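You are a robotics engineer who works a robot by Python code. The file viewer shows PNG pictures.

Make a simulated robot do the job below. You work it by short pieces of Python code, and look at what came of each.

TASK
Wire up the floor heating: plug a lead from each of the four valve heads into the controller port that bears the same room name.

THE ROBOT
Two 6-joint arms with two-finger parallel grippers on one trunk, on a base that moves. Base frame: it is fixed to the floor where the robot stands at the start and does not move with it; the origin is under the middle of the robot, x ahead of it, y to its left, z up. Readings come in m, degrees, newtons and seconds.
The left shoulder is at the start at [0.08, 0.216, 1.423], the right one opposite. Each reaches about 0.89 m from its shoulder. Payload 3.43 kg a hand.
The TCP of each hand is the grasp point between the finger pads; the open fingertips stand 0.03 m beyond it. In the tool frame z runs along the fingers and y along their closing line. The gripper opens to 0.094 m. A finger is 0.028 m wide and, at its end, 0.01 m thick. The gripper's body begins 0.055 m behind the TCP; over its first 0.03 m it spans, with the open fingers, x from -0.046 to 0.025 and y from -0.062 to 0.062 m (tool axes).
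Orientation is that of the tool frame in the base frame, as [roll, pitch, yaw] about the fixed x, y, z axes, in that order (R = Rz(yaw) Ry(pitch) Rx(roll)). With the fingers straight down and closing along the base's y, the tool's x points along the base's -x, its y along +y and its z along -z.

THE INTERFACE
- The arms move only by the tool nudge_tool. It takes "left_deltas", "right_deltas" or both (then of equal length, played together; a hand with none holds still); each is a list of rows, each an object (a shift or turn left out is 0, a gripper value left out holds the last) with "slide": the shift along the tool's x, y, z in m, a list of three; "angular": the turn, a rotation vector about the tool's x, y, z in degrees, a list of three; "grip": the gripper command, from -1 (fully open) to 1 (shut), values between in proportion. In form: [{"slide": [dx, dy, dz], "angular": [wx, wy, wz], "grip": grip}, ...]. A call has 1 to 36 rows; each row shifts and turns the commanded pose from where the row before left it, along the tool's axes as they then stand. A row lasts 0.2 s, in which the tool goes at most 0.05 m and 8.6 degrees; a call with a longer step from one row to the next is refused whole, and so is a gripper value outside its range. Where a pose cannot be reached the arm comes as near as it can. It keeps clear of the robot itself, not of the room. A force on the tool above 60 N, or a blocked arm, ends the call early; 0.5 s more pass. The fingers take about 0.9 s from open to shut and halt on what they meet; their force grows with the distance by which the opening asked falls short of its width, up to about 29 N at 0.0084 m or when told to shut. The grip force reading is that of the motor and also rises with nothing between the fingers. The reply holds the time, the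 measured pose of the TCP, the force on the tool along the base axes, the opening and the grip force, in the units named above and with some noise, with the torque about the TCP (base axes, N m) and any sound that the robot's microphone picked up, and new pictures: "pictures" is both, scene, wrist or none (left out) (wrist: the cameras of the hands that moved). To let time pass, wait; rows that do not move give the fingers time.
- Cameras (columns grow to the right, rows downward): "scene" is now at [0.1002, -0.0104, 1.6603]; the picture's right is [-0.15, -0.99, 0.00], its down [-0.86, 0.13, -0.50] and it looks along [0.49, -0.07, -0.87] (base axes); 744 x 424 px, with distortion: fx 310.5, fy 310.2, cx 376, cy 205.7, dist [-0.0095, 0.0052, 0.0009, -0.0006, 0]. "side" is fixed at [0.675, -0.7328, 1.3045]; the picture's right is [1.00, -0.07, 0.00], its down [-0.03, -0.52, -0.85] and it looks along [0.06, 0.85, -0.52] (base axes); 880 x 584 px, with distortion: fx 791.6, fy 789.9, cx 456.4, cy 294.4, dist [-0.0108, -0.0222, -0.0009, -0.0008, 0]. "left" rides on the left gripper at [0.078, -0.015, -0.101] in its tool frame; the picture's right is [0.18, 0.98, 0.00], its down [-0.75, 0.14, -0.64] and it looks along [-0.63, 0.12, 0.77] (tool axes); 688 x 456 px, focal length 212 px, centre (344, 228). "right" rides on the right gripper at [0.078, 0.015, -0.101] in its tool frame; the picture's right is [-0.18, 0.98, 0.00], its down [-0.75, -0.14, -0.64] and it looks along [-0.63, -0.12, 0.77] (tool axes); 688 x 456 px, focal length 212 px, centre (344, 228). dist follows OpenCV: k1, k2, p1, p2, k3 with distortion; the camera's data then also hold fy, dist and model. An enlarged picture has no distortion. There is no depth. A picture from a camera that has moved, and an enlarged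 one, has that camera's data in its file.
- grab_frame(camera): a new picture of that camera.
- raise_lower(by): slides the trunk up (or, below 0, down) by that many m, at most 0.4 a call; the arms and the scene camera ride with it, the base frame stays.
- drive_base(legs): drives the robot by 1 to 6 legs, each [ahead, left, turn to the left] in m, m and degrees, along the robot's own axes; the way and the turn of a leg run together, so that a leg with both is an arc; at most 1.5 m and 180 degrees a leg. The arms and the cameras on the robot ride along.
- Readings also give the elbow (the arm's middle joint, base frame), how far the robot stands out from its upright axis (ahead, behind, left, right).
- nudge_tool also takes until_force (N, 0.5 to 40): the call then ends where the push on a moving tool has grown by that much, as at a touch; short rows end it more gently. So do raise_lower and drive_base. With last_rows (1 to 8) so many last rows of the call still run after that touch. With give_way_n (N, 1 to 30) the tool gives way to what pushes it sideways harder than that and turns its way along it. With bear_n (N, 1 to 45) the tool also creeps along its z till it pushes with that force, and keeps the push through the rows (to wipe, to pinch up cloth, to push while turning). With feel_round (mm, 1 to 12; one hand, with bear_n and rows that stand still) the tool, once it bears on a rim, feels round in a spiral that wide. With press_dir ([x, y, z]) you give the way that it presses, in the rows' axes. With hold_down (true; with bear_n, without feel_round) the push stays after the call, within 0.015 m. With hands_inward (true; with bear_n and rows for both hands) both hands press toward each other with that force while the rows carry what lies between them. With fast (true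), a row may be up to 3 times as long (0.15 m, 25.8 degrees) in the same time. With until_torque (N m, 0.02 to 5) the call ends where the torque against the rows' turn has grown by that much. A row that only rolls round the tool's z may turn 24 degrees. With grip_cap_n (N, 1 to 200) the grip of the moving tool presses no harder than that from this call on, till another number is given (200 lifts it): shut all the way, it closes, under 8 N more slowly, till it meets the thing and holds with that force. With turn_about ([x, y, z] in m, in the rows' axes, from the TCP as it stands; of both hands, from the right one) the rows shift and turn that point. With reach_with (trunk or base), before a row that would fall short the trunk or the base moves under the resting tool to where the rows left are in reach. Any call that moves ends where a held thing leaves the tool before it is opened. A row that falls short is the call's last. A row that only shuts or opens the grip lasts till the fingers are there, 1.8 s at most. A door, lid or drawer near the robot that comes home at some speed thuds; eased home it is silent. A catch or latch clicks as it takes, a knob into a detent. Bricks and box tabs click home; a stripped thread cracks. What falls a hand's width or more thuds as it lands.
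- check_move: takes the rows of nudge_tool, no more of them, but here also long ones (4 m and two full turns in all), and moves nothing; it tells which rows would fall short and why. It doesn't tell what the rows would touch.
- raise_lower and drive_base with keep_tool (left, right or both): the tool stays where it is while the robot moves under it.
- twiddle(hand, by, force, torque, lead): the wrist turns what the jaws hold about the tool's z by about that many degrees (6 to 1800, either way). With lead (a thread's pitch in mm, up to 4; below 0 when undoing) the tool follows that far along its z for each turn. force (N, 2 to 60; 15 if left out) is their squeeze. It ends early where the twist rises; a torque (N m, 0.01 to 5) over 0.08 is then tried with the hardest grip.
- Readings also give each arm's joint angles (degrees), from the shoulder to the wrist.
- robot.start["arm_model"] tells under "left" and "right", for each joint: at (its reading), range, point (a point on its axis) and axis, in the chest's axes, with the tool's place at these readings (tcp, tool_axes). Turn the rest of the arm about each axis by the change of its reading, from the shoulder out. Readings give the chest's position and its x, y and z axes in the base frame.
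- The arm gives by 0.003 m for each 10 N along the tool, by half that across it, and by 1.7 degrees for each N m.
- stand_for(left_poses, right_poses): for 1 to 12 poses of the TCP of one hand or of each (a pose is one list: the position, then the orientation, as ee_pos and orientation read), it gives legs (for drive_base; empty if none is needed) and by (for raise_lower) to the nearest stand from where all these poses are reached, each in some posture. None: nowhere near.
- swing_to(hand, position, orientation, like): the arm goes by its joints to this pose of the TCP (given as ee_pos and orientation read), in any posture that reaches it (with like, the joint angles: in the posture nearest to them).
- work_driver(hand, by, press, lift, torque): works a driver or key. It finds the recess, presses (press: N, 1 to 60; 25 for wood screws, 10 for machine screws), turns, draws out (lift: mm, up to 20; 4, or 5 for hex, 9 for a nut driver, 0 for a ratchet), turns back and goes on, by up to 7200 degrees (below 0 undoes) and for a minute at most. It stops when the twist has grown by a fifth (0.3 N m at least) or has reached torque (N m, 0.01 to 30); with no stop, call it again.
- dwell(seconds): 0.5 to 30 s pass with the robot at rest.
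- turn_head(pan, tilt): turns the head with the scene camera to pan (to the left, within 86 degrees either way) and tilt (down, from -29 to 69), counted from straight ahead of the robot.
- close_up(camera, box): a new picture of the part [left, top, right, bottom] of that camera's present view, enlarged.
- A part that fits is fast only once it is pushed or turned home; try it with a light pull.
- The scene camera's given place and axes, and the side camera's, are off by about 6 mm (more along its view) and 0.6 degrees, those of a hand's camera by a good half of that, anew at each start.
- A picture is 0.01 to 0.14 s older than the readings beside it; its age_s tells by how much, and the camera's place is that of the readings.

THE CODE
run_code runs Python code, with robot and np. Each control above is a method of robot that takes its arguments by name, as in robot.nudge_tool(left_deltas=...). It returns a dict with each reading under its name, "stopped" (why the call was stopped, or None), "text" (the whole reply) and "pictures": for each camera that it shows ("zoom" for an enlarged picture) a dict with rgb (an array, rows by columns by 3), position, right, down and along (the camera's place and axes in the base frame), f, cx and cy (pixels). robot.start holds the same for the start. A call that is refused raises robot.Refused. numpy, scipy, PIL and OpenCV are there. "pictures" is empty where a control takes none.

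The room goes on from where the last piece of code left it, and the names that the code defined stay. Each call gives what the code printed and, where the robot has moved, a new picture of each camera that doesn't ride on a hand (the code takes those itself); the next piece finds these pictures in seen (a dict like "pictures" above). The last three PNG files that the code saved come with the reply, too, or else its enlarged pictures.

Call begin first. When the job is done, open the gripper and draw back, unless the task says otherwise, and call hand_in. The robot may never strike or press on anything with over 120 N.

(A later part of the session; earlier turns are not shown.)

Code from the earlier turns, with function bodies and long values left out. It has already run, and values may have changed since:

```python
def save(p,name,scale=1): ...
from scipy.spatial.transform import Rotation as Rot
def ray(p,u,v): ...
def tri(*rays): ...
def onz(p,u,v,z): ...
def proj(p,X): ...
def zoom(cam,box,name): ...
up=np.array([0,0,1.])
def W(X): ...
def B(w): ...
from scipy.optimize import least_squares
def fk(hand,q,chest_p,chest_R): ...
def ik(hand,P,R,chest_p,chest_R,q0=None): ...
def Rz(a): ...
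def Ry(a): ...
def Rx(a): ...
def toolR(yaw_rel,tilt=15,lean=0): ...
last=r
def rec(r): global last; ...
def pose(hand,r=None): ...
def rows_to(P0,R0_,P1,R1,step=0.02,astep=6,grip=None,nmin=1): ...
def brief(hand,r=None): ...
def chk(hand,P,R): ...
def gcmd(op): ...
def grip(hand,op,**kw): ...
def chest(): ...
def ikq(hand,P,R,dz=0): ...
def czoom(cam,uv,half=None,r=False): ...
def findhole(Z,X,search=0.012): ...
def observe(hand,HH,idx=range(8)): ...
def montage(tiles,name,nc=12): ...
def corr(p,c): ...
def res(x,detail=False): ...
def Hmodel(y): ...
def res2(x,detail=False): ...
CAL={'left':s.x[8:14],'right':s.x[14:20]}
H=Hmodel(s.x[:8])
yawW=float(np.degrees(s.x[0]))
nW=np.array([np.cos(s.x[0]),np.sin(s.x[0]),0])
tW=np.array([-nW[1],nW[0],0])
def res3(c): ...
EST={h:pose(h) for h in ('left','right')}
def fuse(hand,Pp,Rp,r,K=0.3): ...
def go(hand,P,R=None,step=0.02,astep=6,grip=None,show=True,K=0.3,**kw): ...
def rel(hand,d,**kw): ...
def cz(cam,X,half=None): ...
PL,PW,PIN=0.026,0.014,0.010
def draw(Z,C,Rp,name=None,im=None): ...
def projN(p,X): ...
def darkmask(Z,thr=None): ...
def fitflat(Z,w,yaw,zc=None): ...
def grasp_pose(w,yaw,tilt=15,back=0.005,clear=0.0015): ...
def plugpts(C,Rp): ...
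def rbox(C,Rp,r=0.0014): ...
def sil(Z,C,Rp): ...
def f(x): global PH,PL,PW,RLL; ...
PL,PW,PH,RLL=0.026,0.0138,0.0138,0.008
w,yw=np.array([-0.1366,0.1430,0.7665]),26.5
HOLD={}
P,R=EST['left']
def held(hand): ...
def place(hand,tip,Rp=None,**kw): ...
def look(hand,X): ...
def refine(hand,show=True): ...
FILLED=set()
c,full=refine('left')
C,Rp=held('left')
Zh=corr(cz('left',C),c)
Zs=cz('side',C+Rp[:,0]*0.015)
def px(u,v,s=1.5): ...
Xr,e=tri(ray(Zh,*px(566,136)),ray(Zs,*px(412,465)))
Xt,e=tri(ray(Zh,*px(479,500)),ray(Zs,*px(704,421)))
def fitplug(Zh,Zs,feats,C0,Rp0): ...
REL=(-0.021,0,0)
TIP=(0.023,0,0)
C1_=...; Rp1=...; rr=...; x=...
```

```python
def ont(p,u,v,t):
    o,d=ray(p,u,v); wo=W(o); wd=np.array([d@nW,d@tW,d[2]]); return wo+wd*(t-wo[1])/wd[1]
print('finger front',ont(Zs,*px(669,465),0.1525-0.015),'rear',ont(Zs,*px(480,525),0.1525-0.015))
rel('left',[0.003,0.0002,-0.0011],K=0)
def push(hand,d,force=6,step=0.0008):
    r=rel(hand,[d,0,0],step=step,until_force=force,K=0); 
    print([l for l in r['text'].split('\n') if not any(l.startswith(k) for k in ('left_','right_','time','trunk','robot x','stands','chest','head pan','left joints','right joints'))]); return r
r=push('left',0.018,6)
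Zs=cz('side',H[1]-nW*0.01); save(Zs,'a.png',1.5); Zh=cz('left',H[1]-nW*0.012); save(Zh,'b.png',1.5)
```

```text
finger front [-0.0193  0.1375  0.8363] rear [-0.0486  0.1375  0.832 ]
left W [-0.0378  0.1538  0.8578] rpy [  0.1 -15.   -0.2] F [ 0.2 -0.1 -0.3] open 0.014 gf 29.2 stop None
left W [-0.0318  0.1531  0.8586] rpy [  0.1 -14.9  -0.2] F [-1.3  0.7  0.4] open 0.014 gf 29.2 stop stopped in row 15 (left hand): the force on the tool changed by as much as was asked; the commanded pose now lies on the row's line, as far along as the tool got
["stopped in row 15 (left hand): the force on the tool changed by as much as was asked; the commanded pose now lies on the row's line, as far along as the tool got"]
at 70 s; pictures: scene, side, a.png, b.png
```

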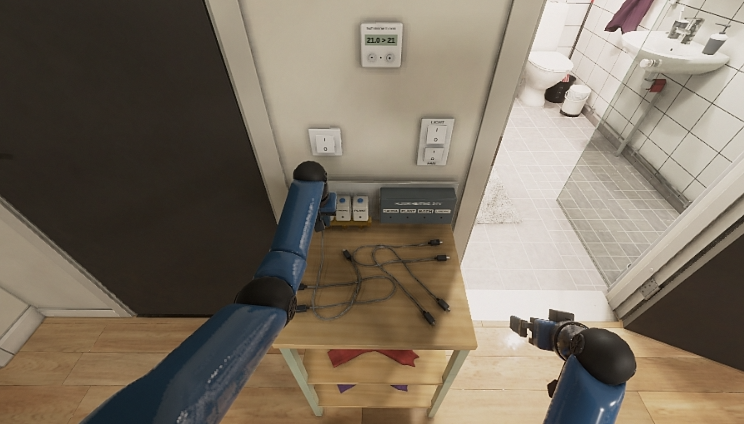

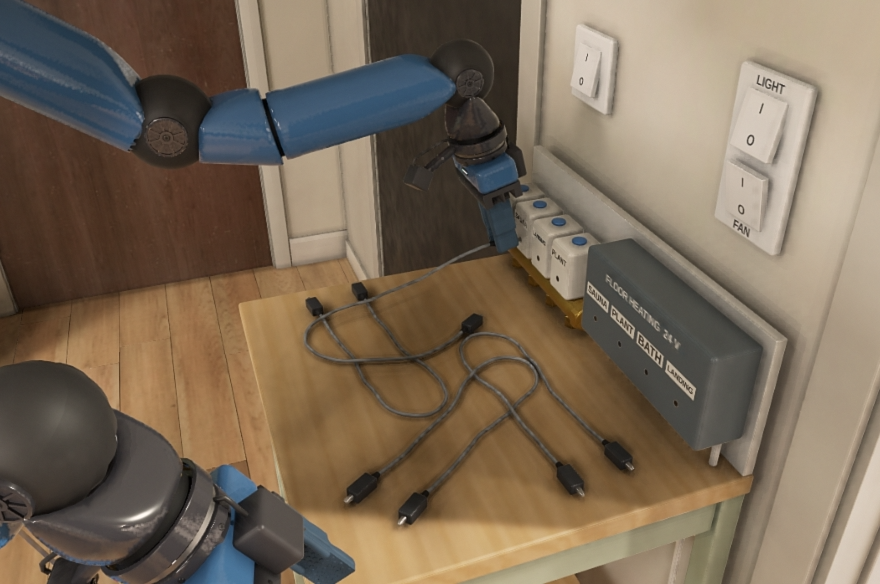

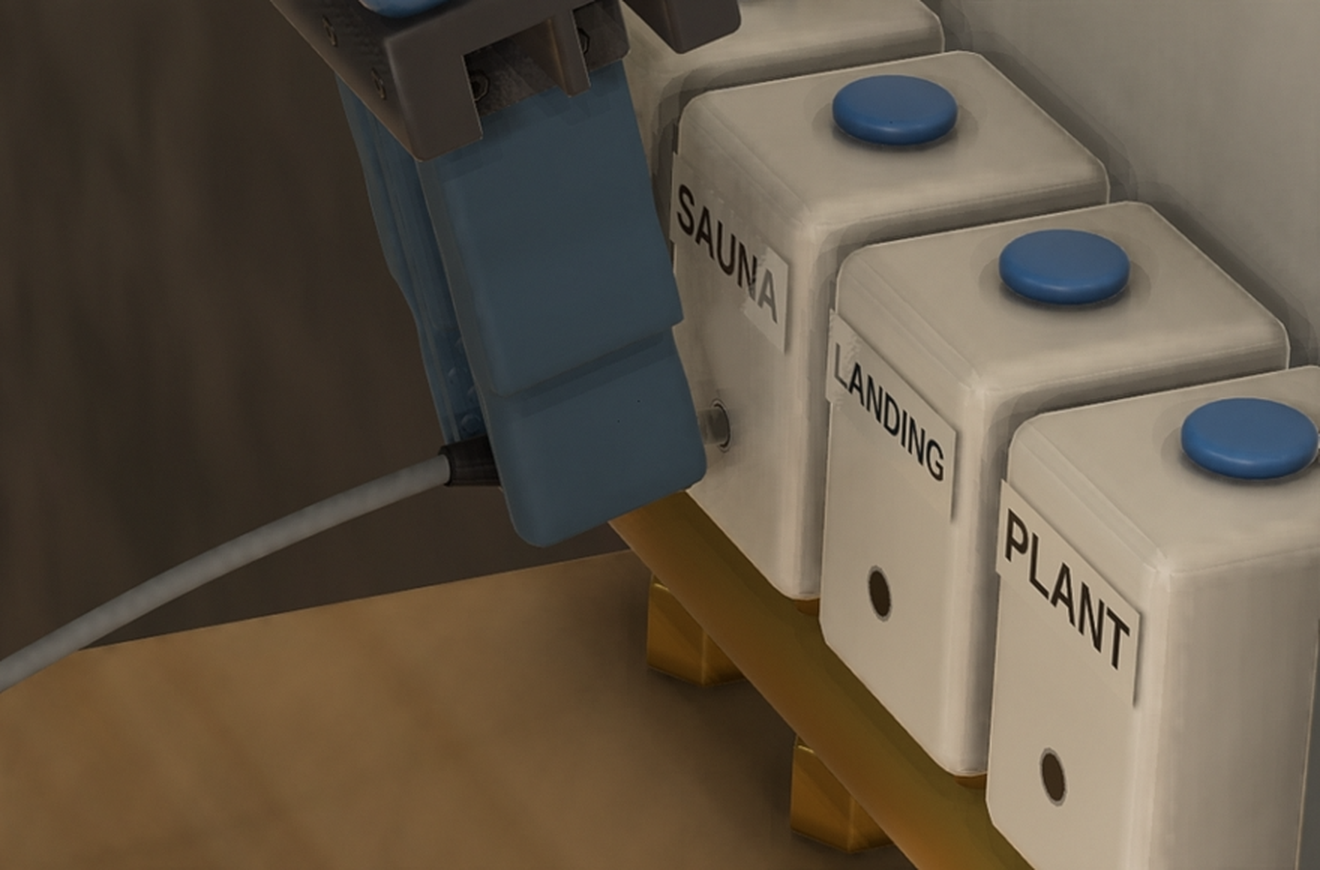

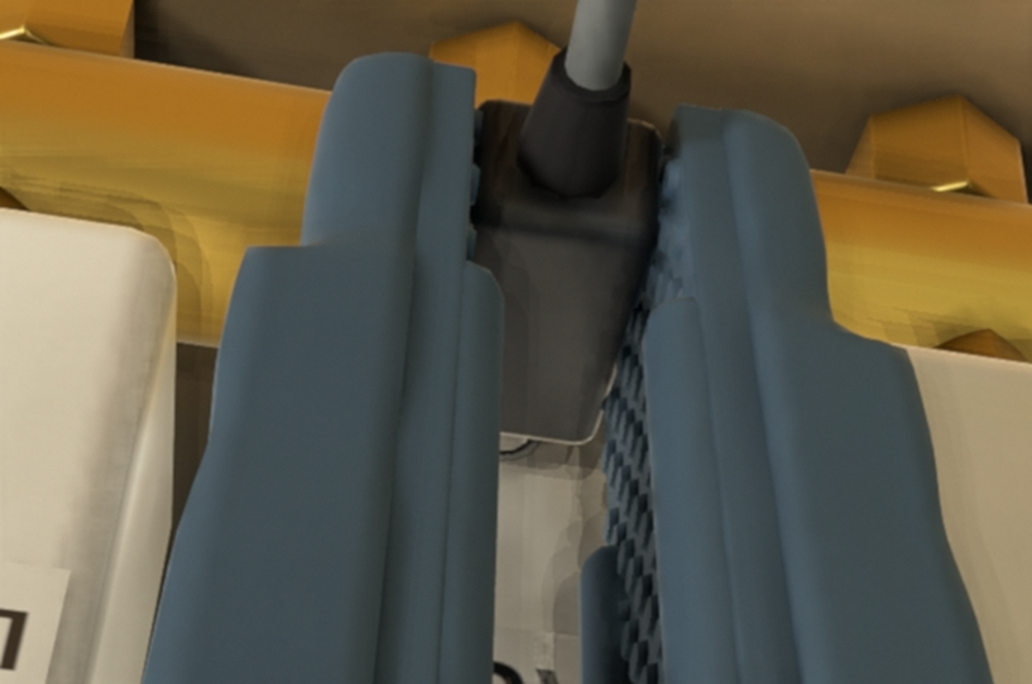

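```python
def extra(r): return [l for l in r['text'].split('\n') if not any(l.startswith(k) for k in ('left_','right_','time','trunk','robot x','stands','chest','head pan','left joints','right joints'))]
def stepin(hand,d=0.0015,nmax=12,fmax=18):
    for k in range(nmax):
        P,R=EST[hand]
        rows=[dict(slide=[float(v) for v in R.T@nW*d/2])]*2+[dict(),dict(),dict()]
        r=rec(robot.nudge_tool(**{hand+'_deltas':rows})); EST[hand]=(P+nW*d,R)
        F=np.array(r[hand+'_ft_force']); Fw=np.array([F@nW,F@tW,F[2]])
        print(k,W(pose(hand)[0]),np.round(Fw,1),r[hand+'_ft_torque'],extra(r))
        if -Fw[0]>fmax or np.abs(Fw[1:]).max()>10 or r['stopped']: break
    return r
r=stepin('left',fmax=14,nmax=9)
Zs=cz('side',H[1]-nW*0.01); save(Zs,'a.png',1.5); Zh=cz('left',H[1]-nW*0.012); save(Zh,'b.png',1.5)
```

```text
0 [-0.0314  0.1531  0.8588] [-5.7  1.   1.3] [0.03, 0.09, 0.06] []
1 [-0.0299  0.1536  0.8598] [-7.   0.3  1.1] [0.02, 0.14, 0.01] []
2 [-0.0294  0.1531  0.8593] [-8.9  2.1  0.8] [0.01, 0.19, 0.09] []
3 [-0.0275  0.1536  0.8576] [-10.9   1.7   1.6] [0.01, 0.22, 0.08] []
4 [-0.0251  0.1531  0.8596] [-9.6  2.1  0.6] [0.0, 0.28, 0.09] ['heard: snap']
5 [-0.0236  0.153   0.8585] [-10.4   1.4   1.5] [-0.01, 0.18, 0.05] []
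6 [-0.0236  0.153   0.8585] [-12.3   1.6   1.8] [-0.02, 0.27, 0.0] []
7 [-0.0235  0.153   0.8586] [-15.    1.7   2.1] [0.01, 0.23, 0.03] []
at 79 s; pictures: scene, side, a.png, b.png
```

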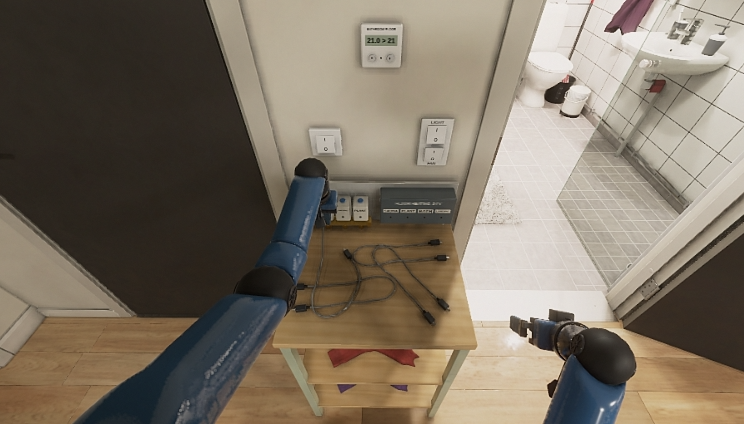

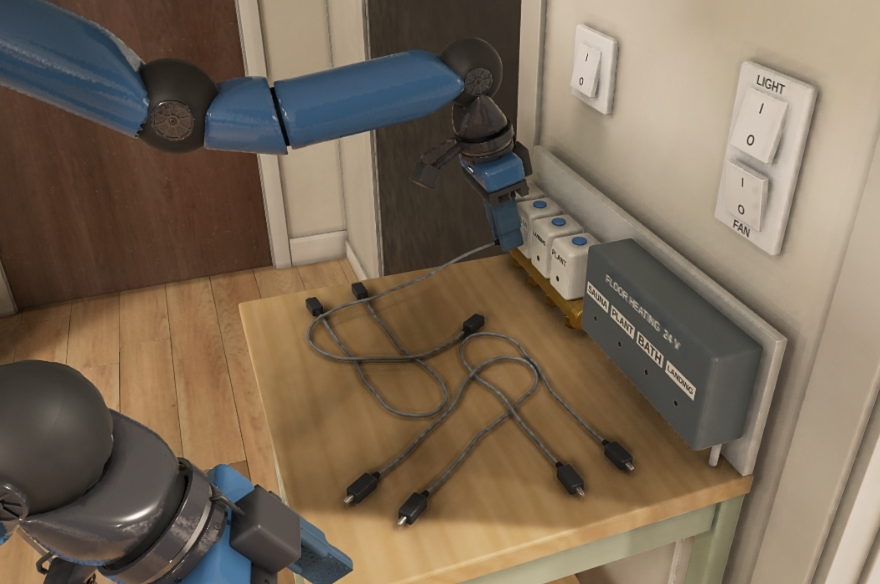

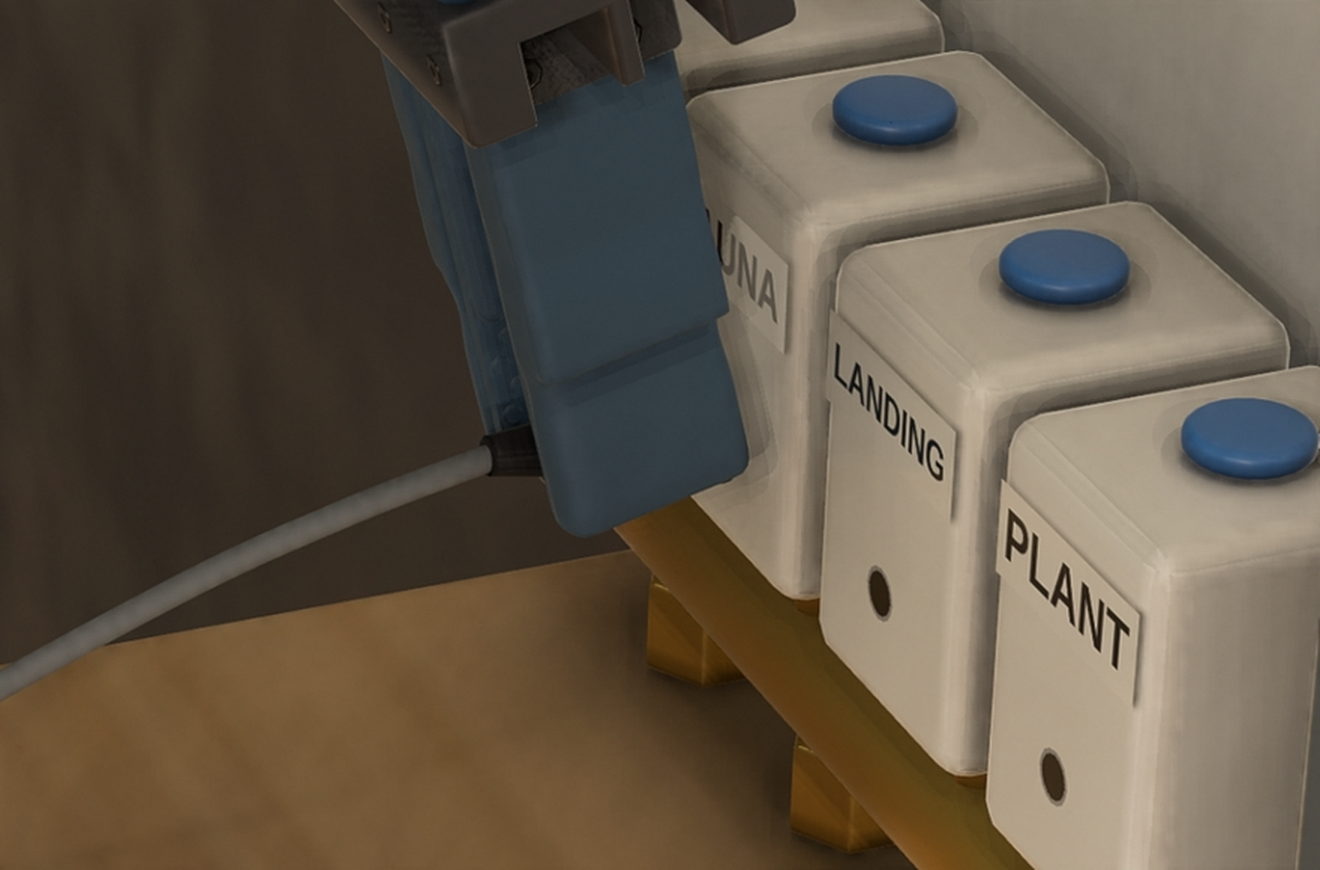

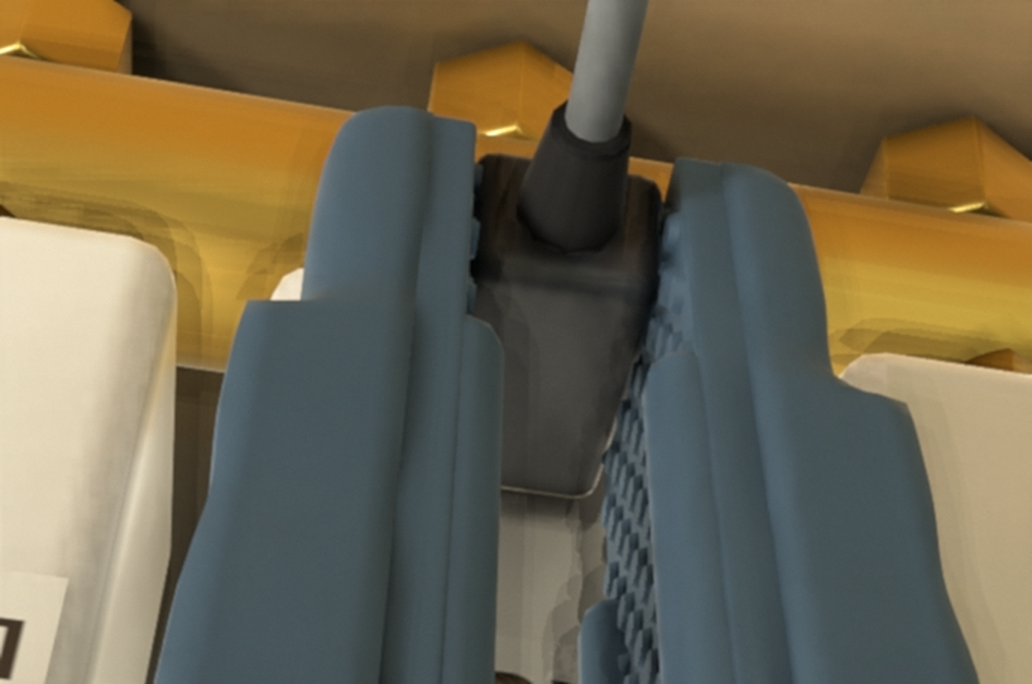

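```python
r=stepin('left',fmax=20,nmax=3)
def force(hand,r=None):
    F=np.array((r or last)[hand+'_ft_force']); return np.array([F@nW,F@tW,F[2]])
def shift(hand,d,still=3):
    P,R=EST[hand]; v=d[0]*nW+d[1]*tW+d[2]*up
    r=rec(robot.nudge_tool(**{hand+'_deltas':[dict(slide=[float(x) for x in R.T@v/2])]*2+[dict()]*still})); EST[hand]=(P+v,R)
    print('  ',W(pose(hand)[0]),np.round(force(hand),1),extra(r)); return r
def unload(hand,target=0):
    for k in range(8):
        F=force(hand)
        if abs(F[0]-target)<1.0: break
        shift(hand,[np.clip((F[0]-target)*0.00028,-0.004,0.004),0,0])
unload('left',2.5)
unload('left',0)
```

```text
0 [-0.0234  0.1531  0.8587] [-17.8   1.4   2.5] [-0.05, 0.35, 0.05] []
1 [-0.0234  0.153   0.8587] [-19.6   3.9   2.7] [0.0, 0.35, 0.12] []
2 [-0.0233  0.1529  0.8588] [-24.4   1.8   3.2] [-0.02, 0.38, 0.06] []
   [-0.0234  0.153   0.8586] [-16.9   2.3   2.4] []
   [-0.0236  0.153   0.8584] [-7.   1.8  0.1] []
   [-0.0239  0.153   0.8582] [-0.5  2.2  0.8] []
   [-0.0239  0.153   0.8581] [-0.3  2.9  0.6] []
   [-0.024   0.153   0.8581] [ 4.3  2.2 -1.5] []
   [-0.024  0.153  0.858] [0.5 2.4 0.4] []
   [-0.024  0.153  0.858] [1.5 3.  1.6] []
   [-0.024   0.1531  0.858 ] [ 4.4  0.9 -0.5] []
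   [-0.024   0.1531  0.858 ] [2.9 0.4 0.5] []
   [-0.0239  0.1531  0.8582] [-0.8  2.5 -0.5] []
at 93 s; pictures: scene, side
```

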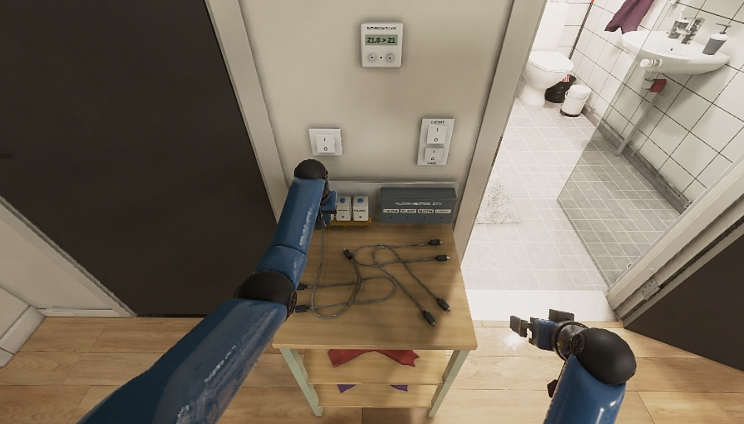

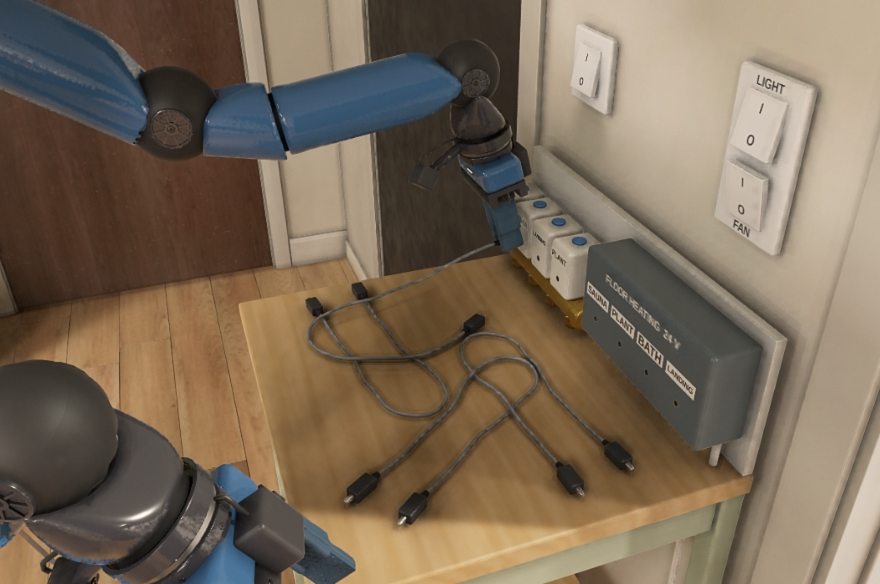

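```python
def release(hand,op=0.028):
    grip(hand,op); EST[hand]=pose(hand)
    rel(hand,[-0.008,0,0.025],step=0.006); rel(hand,[-0.04,0,0.02])
release('left'); FILLED.add(1)
Zs=cz('side',H[1]-nW*0.01); save(Zs,'a.png',1.5)
sd=corr(robot.grab_frame(camera='side')['pictures']['side'],CAL['side'])
def locate(uv,yaw,name='b.png'):
    sd=corr(robot.grab_frame(camera='side')['pictures']['side'],CAL['side'])
    X=onz(sd,*uv,0.7665); Z=cz('side',X); w,yw=fitflat(Z,W(X),yaw,0.7665); draw(Z,B(w),Rz(yawW+yw),name); print(w,yw); return w,yw
w,yw=locate((475,322),30)
```

```text
left W [-0.0225  0.1539  0.8587] rpy [  0.1 -14.8  -0.1] F [ 0.2  0.1 -0.7] open 0.028 gf 0.1 stop None
left W [-0.0312  0.1518  0.8824] rpy [  0.1 -14.8  -0.1] F [-0.5 -0.3  0.2] open 0.028 gf 0.1 stop None
left W [-0.0732  0.1525  0.9031] rpy [  0.1 -14.8  -0.1] F [ 0.5  0.4 -0.2] open 0.028 gf 0.1 stop None
[-0.0919  0.0802  0.7665] 32.26822838810012
at 97 s; pictures: scene, side, a.png, b.png
```

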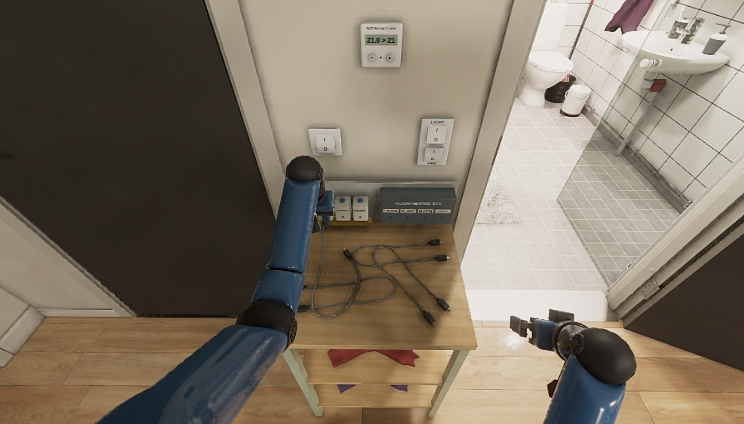

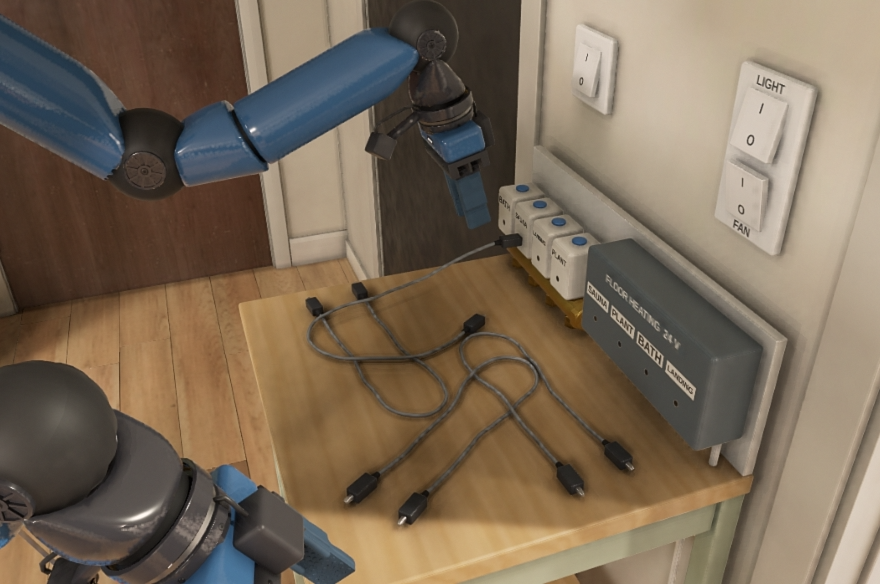

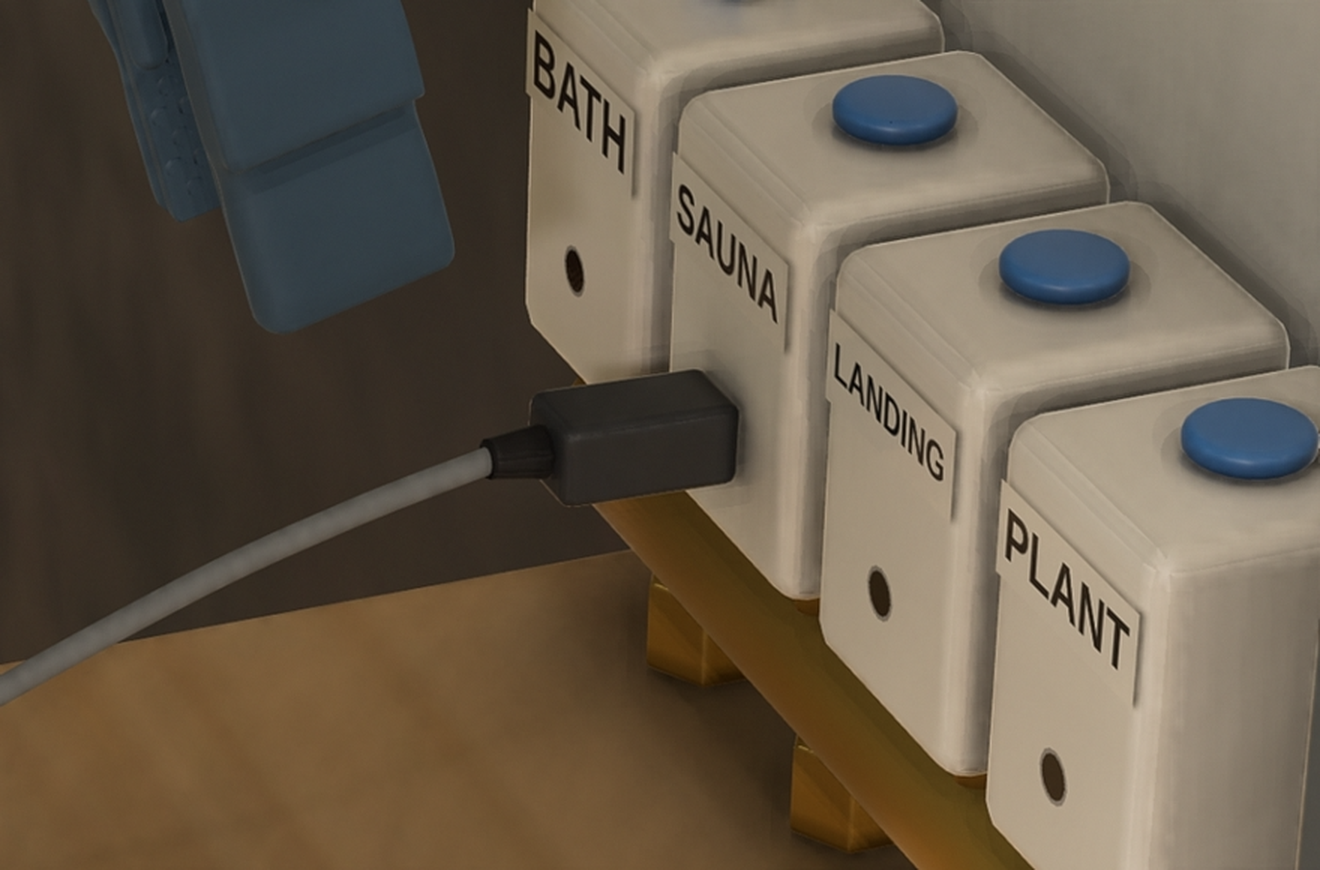

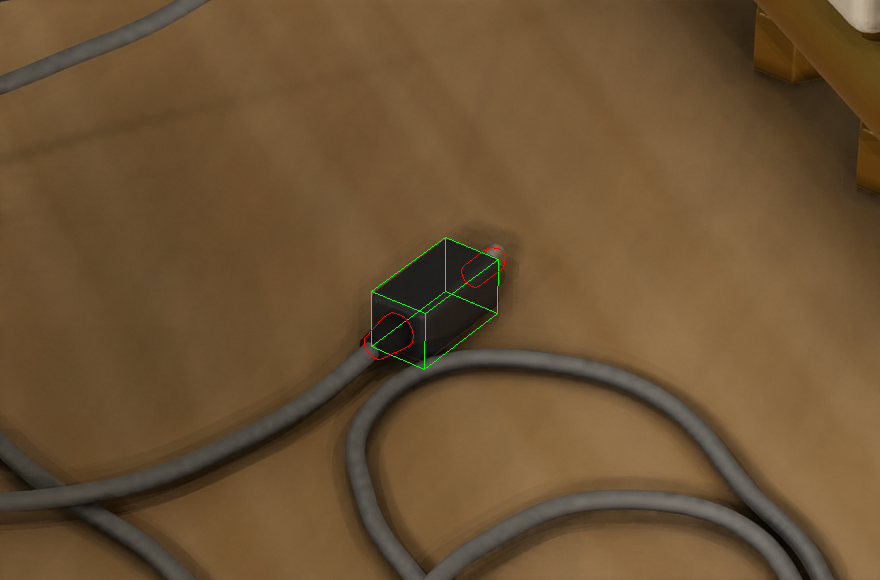

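```python
def hover(hand,w,yw,tilt=15,back=0.008,op=0.034,h=0.055,name='b.png',half=None):
    P,R=grasp_pose(w,yw,tilt,back); print(ikq(hand,P,R),ikq(hand,P+up*h,R))
    go(hand,P+up*h,R,grip=gcmd(op))
    Z=cz(hand,B(w),half); w2,yw2=fitflat(Z,w,yw,0.7665); print(w2,yw2); draw(Z,B(w2),Rz(yawW+yw2),name); return w2,yw2,Z
w2,yw2,Z=hover('left',w,yw,half=90)
```

```text
(array([-17,  37,   0,  62, -11, -89,  48]), np.float64(0.0)) (array([-17,  38,   0,  70, -11, -98,  46]), np.float64(0.0))
left W [-0.106   0.0723  0.847 ] rpy [ -0.  -15.1  32.4] F [-0.2  0.5  0.1] open 0.0338 gf 0.0 stop None
[-0.0916  0.0816  0.7665] 33.59097062348222
at 98 s; pictures: scene, side, b.png
```

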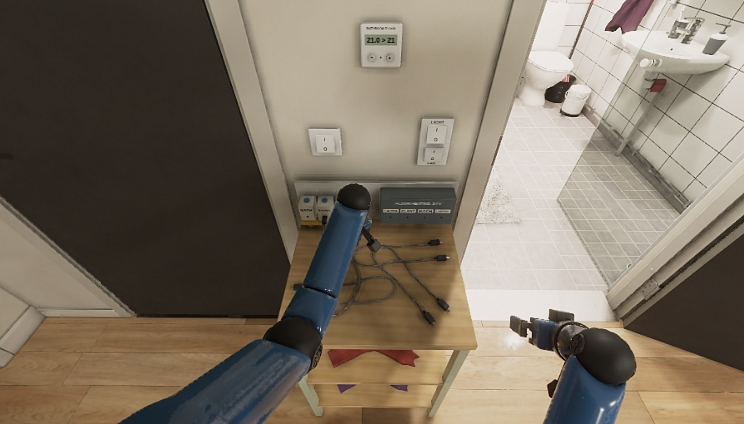

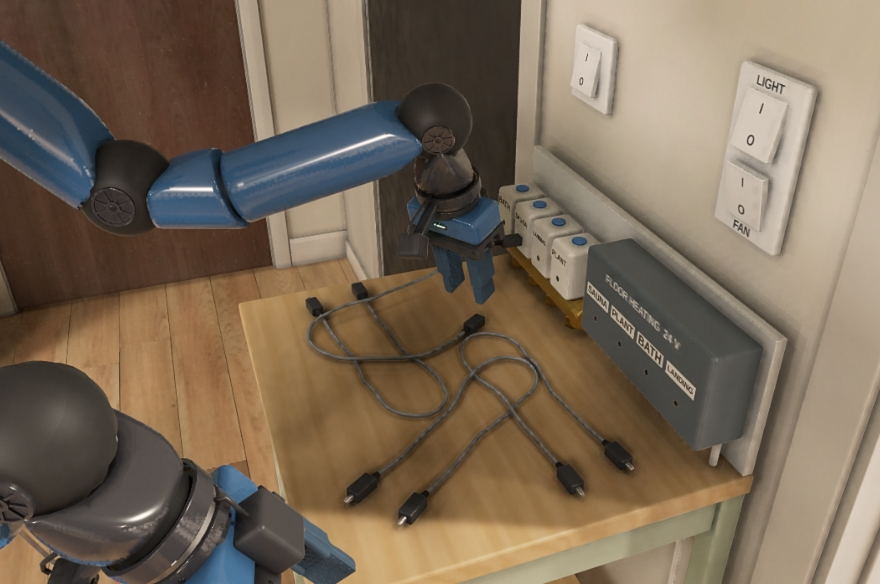

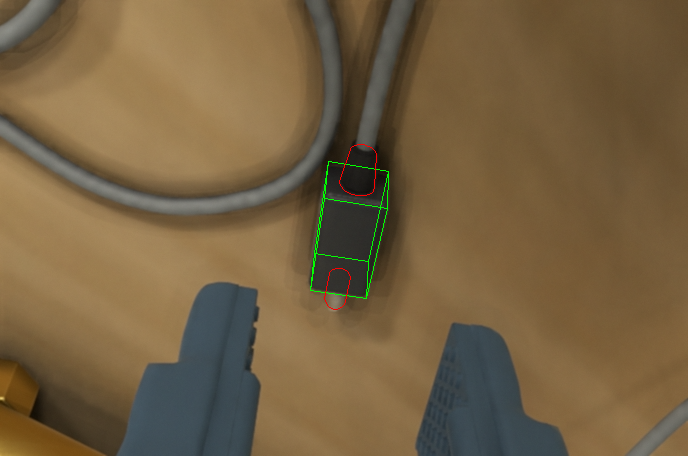

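```python
w=(w+w2)/2; yw=33
Rp=Rz(yawW+yw)
for uv in [(180,206),(230,203),(270,190),(305,170),(325,135)]: print(Rp.T@(onz(Z,*uv,0.7622)-B(w))*1000)
def touchdown(hand,P,R,up_=0.001):
    go(hand,P+up*0.007,R,step=0.008)
    r=go(hand,P-up*0.006,R,step=0.001,until_force=3,show=False)
    print('touch',W(pose(hand)[0]),bool(r['stopped']))
    EST[hand]=(np.r_[P[:2],EST[hand][0][2]],R)
    rel(hand,[0,0,up_],K=0)
P,R=grasp_pose(w,yw,15,0.008)
go('left',P+Rp[:,0]*0.024+up*0.03,R,grip=gcmd(0.03))
touchdown('left',P+Rp[:,0]*0.024,R)
Z=cz('left',B(w),90); save(Z,'a.png')
go('left',EST['left'][0]-Rp[:,0]*0.024,step=0.002,K=0)
Z=cz('left',B(w),70); save(Z,'b.png'); save(cz('side',B(w)),'c.png')
```

```text
[  4.4659 -39.3697  -4.3   ]
[  1.2507 -27.6779  -4.3   ]
[ -4.1193 -18.6995  -4.3   ]
[-10.8364 -11.3772  -4.3   ]
[-20.083   -8.1697  -4.3   ]
left W [-0.084   0.0861  0.8247] rpy [ -0. -15.  33.] F [0.4 0.4 0. ] open 0.0298 gf 0.0 stop None
left W [-0.086   0.0849  0.7998] rpy [ -0. -15.  33.] F [0.1 0.2 0.1] open 0.0298 gf 0.1 stop None
touch [-0.0831  0.0842  0.7926] True
left W [-0.083   0.0841  0.7931] rpy [ -0. -15.  33.] F [1.  0.6 0.7] open 0.0298 gf 0.0 stop None
left W [-0.1046  0.0729  0.7933] rpy [ -0. -15.  33.] F [0.4 1.2 0.2] open 0.0298 gf 0.0 stop None
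at 106 s; pictures: scene, side, a.png, b.png, c.png
```

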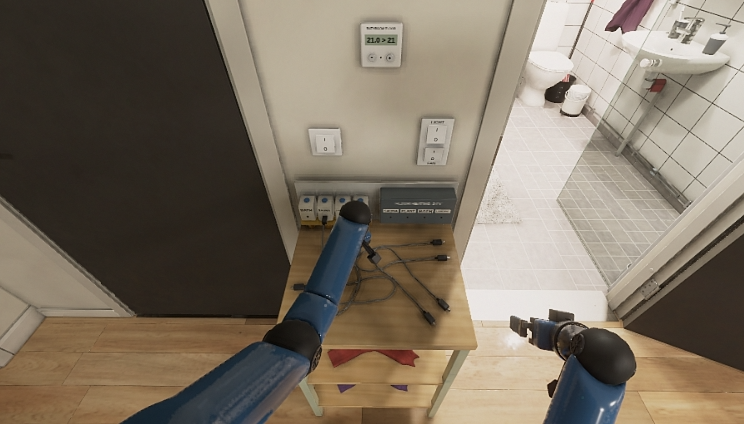

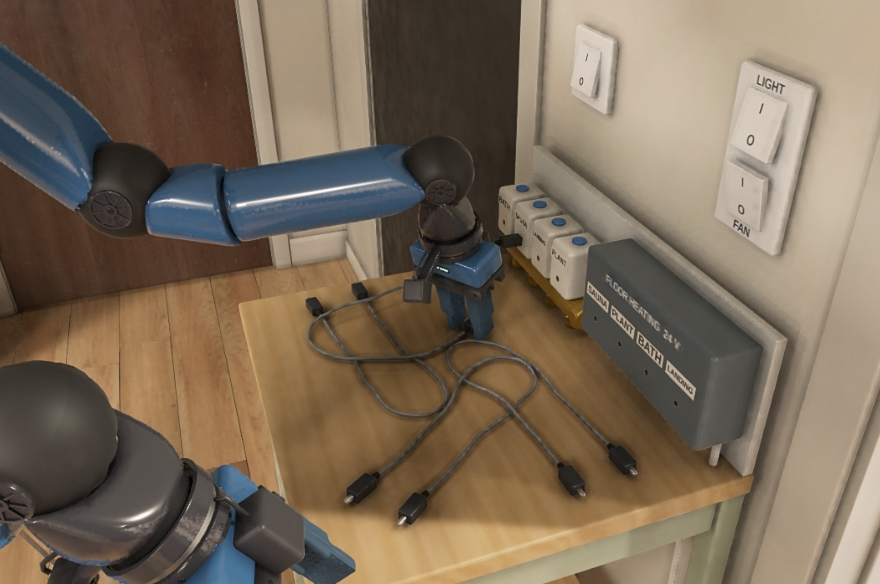

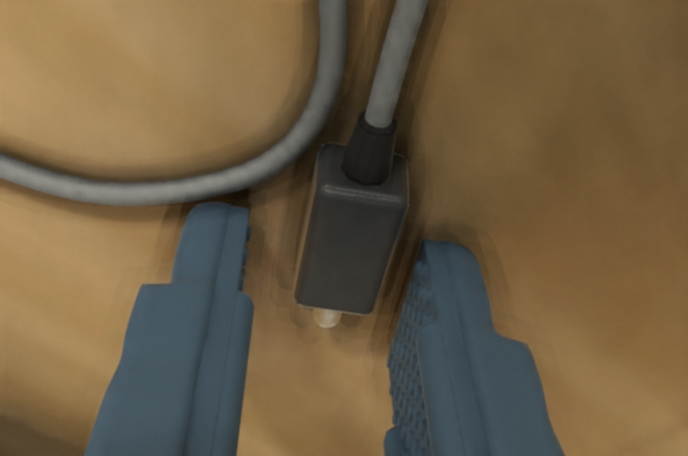

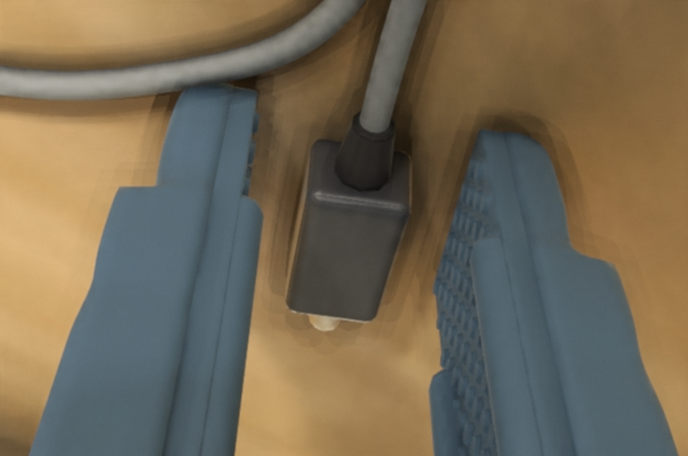

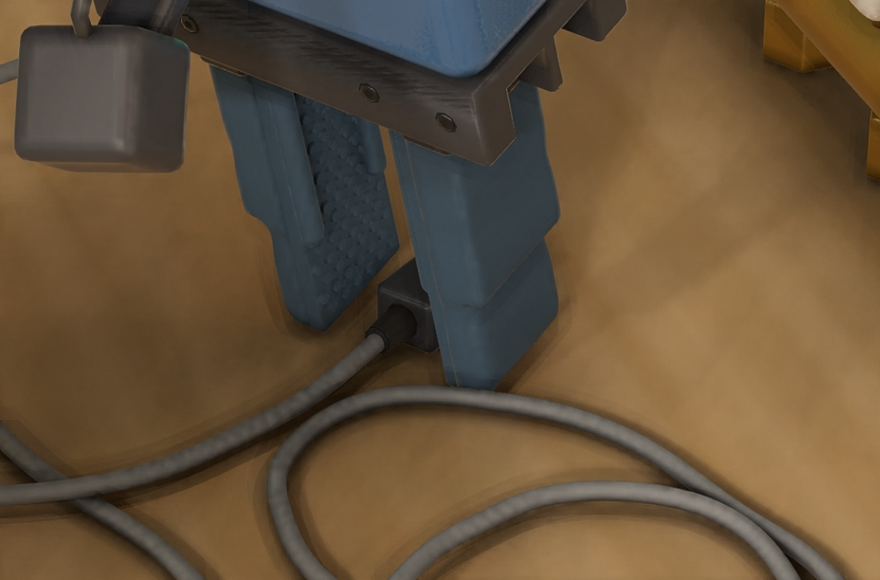

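```python
PIN=0.011
def take(hand,w,yw):
    grip(hand,0)
    P,R=EST[hand]; HOLD[hand]=(R.T@(B(w)-P),R.T@Rz(yawW+yw)); HOLD[hand][0][1]=0; print(HOLD[hand][0])
    rel(hand,[0,0,0.055],step=0.008)
take('left',w,yw)
for dz in (0,-0.04,-0.08): print(ikq('left',H[4]-nW*0.018+up*0.026,toolR(0),dz))
```

```text
left W [-0.104   0.0731  0.7925] rpy [ -0. -15.  33.] F [-0.2 -0.5  0.1] open 0.0142 gf 28.9 stop None
[-0.0078  0.      0.0301]
left W [-0.1049  0.0714  0.8484] rpy [ -0. -15.  33.] F [ 1.1 -0.2 -0.7] open 0.0142 gf 29.2 stop None
(array([-23,  68,   0,  12,  -6, -63,  24]), np.float64(0.066))
(array([-23,  72,   0,  12,  -6, -69,  24]), np.float64(0.017))
(array([-23,  69,   0,  25,  -6, -80,  23]), np.float64(0.0))
at 109 s; pictures: scene, side
```

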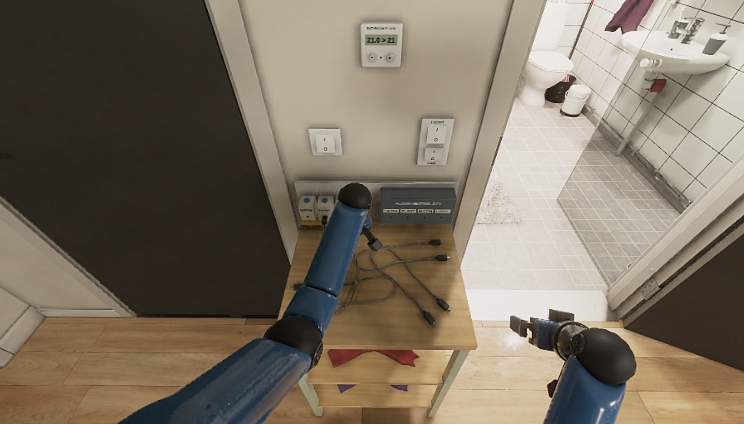

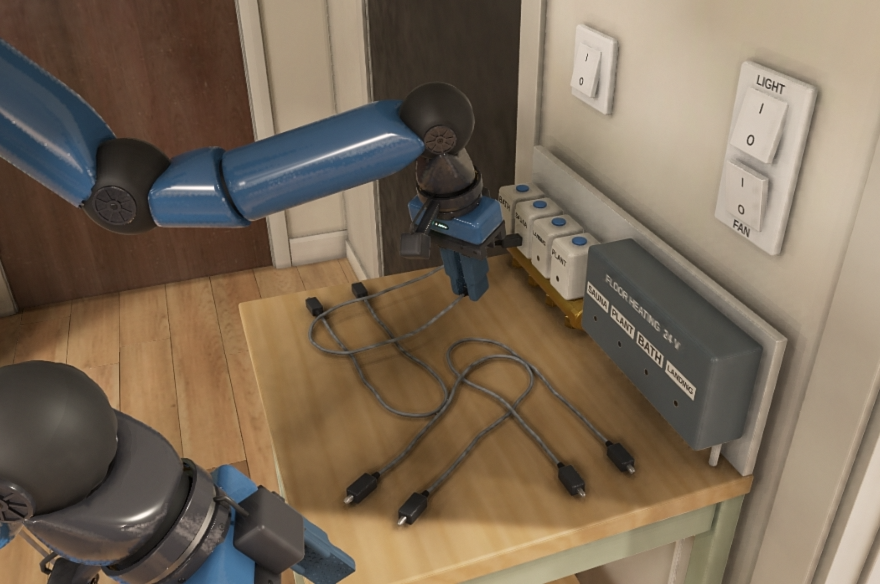

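```python
def side_step(d,**kw):
    r=rec(robot.drive_base(legs=[[0,float(d),0]],**kw)); print(r['stopped'],W(r['robot x, y, heading'][:2]+[0]),r['robot x, y, heading'][2],extra(r))
    for h in EST: EST[h]=pose(h); brief(h)
rel('left',[0,0,0.012])
side_step(-0.12)
print(ikq('left',H[4]-nW*0.018+up*0.026,toolR(0)))
place('left',H[4]-nW*0.02,step=0.012,astep=4)
place('left',H[4]-nW*0.006,step=0.006)
def survey(hand):
    global Zh,Zs
    c,full=refine(hand); C,Rp=held(hand)
    Zh=corr(cz(hand,C),c); Zs=cz('side',C+Rp[:,0]*0.005)
    save(Zh,'b.png',1.5); save(Zs,'a.png',1.5)
survey('left')
```

```text
left W [-0.1041  0.0728  0.8596] rpy [ -0.1 -15.   32.8] F [-0.1  0.4 -0.1] open 0.0142 gf 28.8 stop None
None [-0.7713 -0.1268  0.    ] 16.8 []
left W [-0.1024 -0.0428  0.8581] rpy [ -0.1 -14.9  33.1] F [0.2 0.8 0.4] open 0.0142 gf 28.8 stop None
right W [-0.3671 -0.4739  0.8844] rpy [ -0.1 -34.9  -9.8] F [-0.6 -0.2 -0.6] open 0.094 gf 0.1 stop None
(array([-14,  54,   0,  41,  -3, -81,  13]), np.float64(0.0))
left W [-0.0595 -0.0518  0.8619] rpy [  0.3 -15.    0.1] F [-0.3  0.2 -0.7] open 0.0142 gf 29.3 stop None
left W [-0.046  -0.0474  0.8589] rpy [ -0.2 -15.   -0.3] F [ 0.4 -0.2 -0.6] open 0.0142 gf 29.2 stop None
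holes [2, 3, 5, 6, 7] corr [ 0.3804 -0.9584 -0.4618] [0.0648 0.0526 0.02  ] res [-0.01 -0.    0.02  0.    0.01  0.   -0.04 -0.01  0.02  0.01]
at 115 s; pictures: scene, side, b.png, a.png
```

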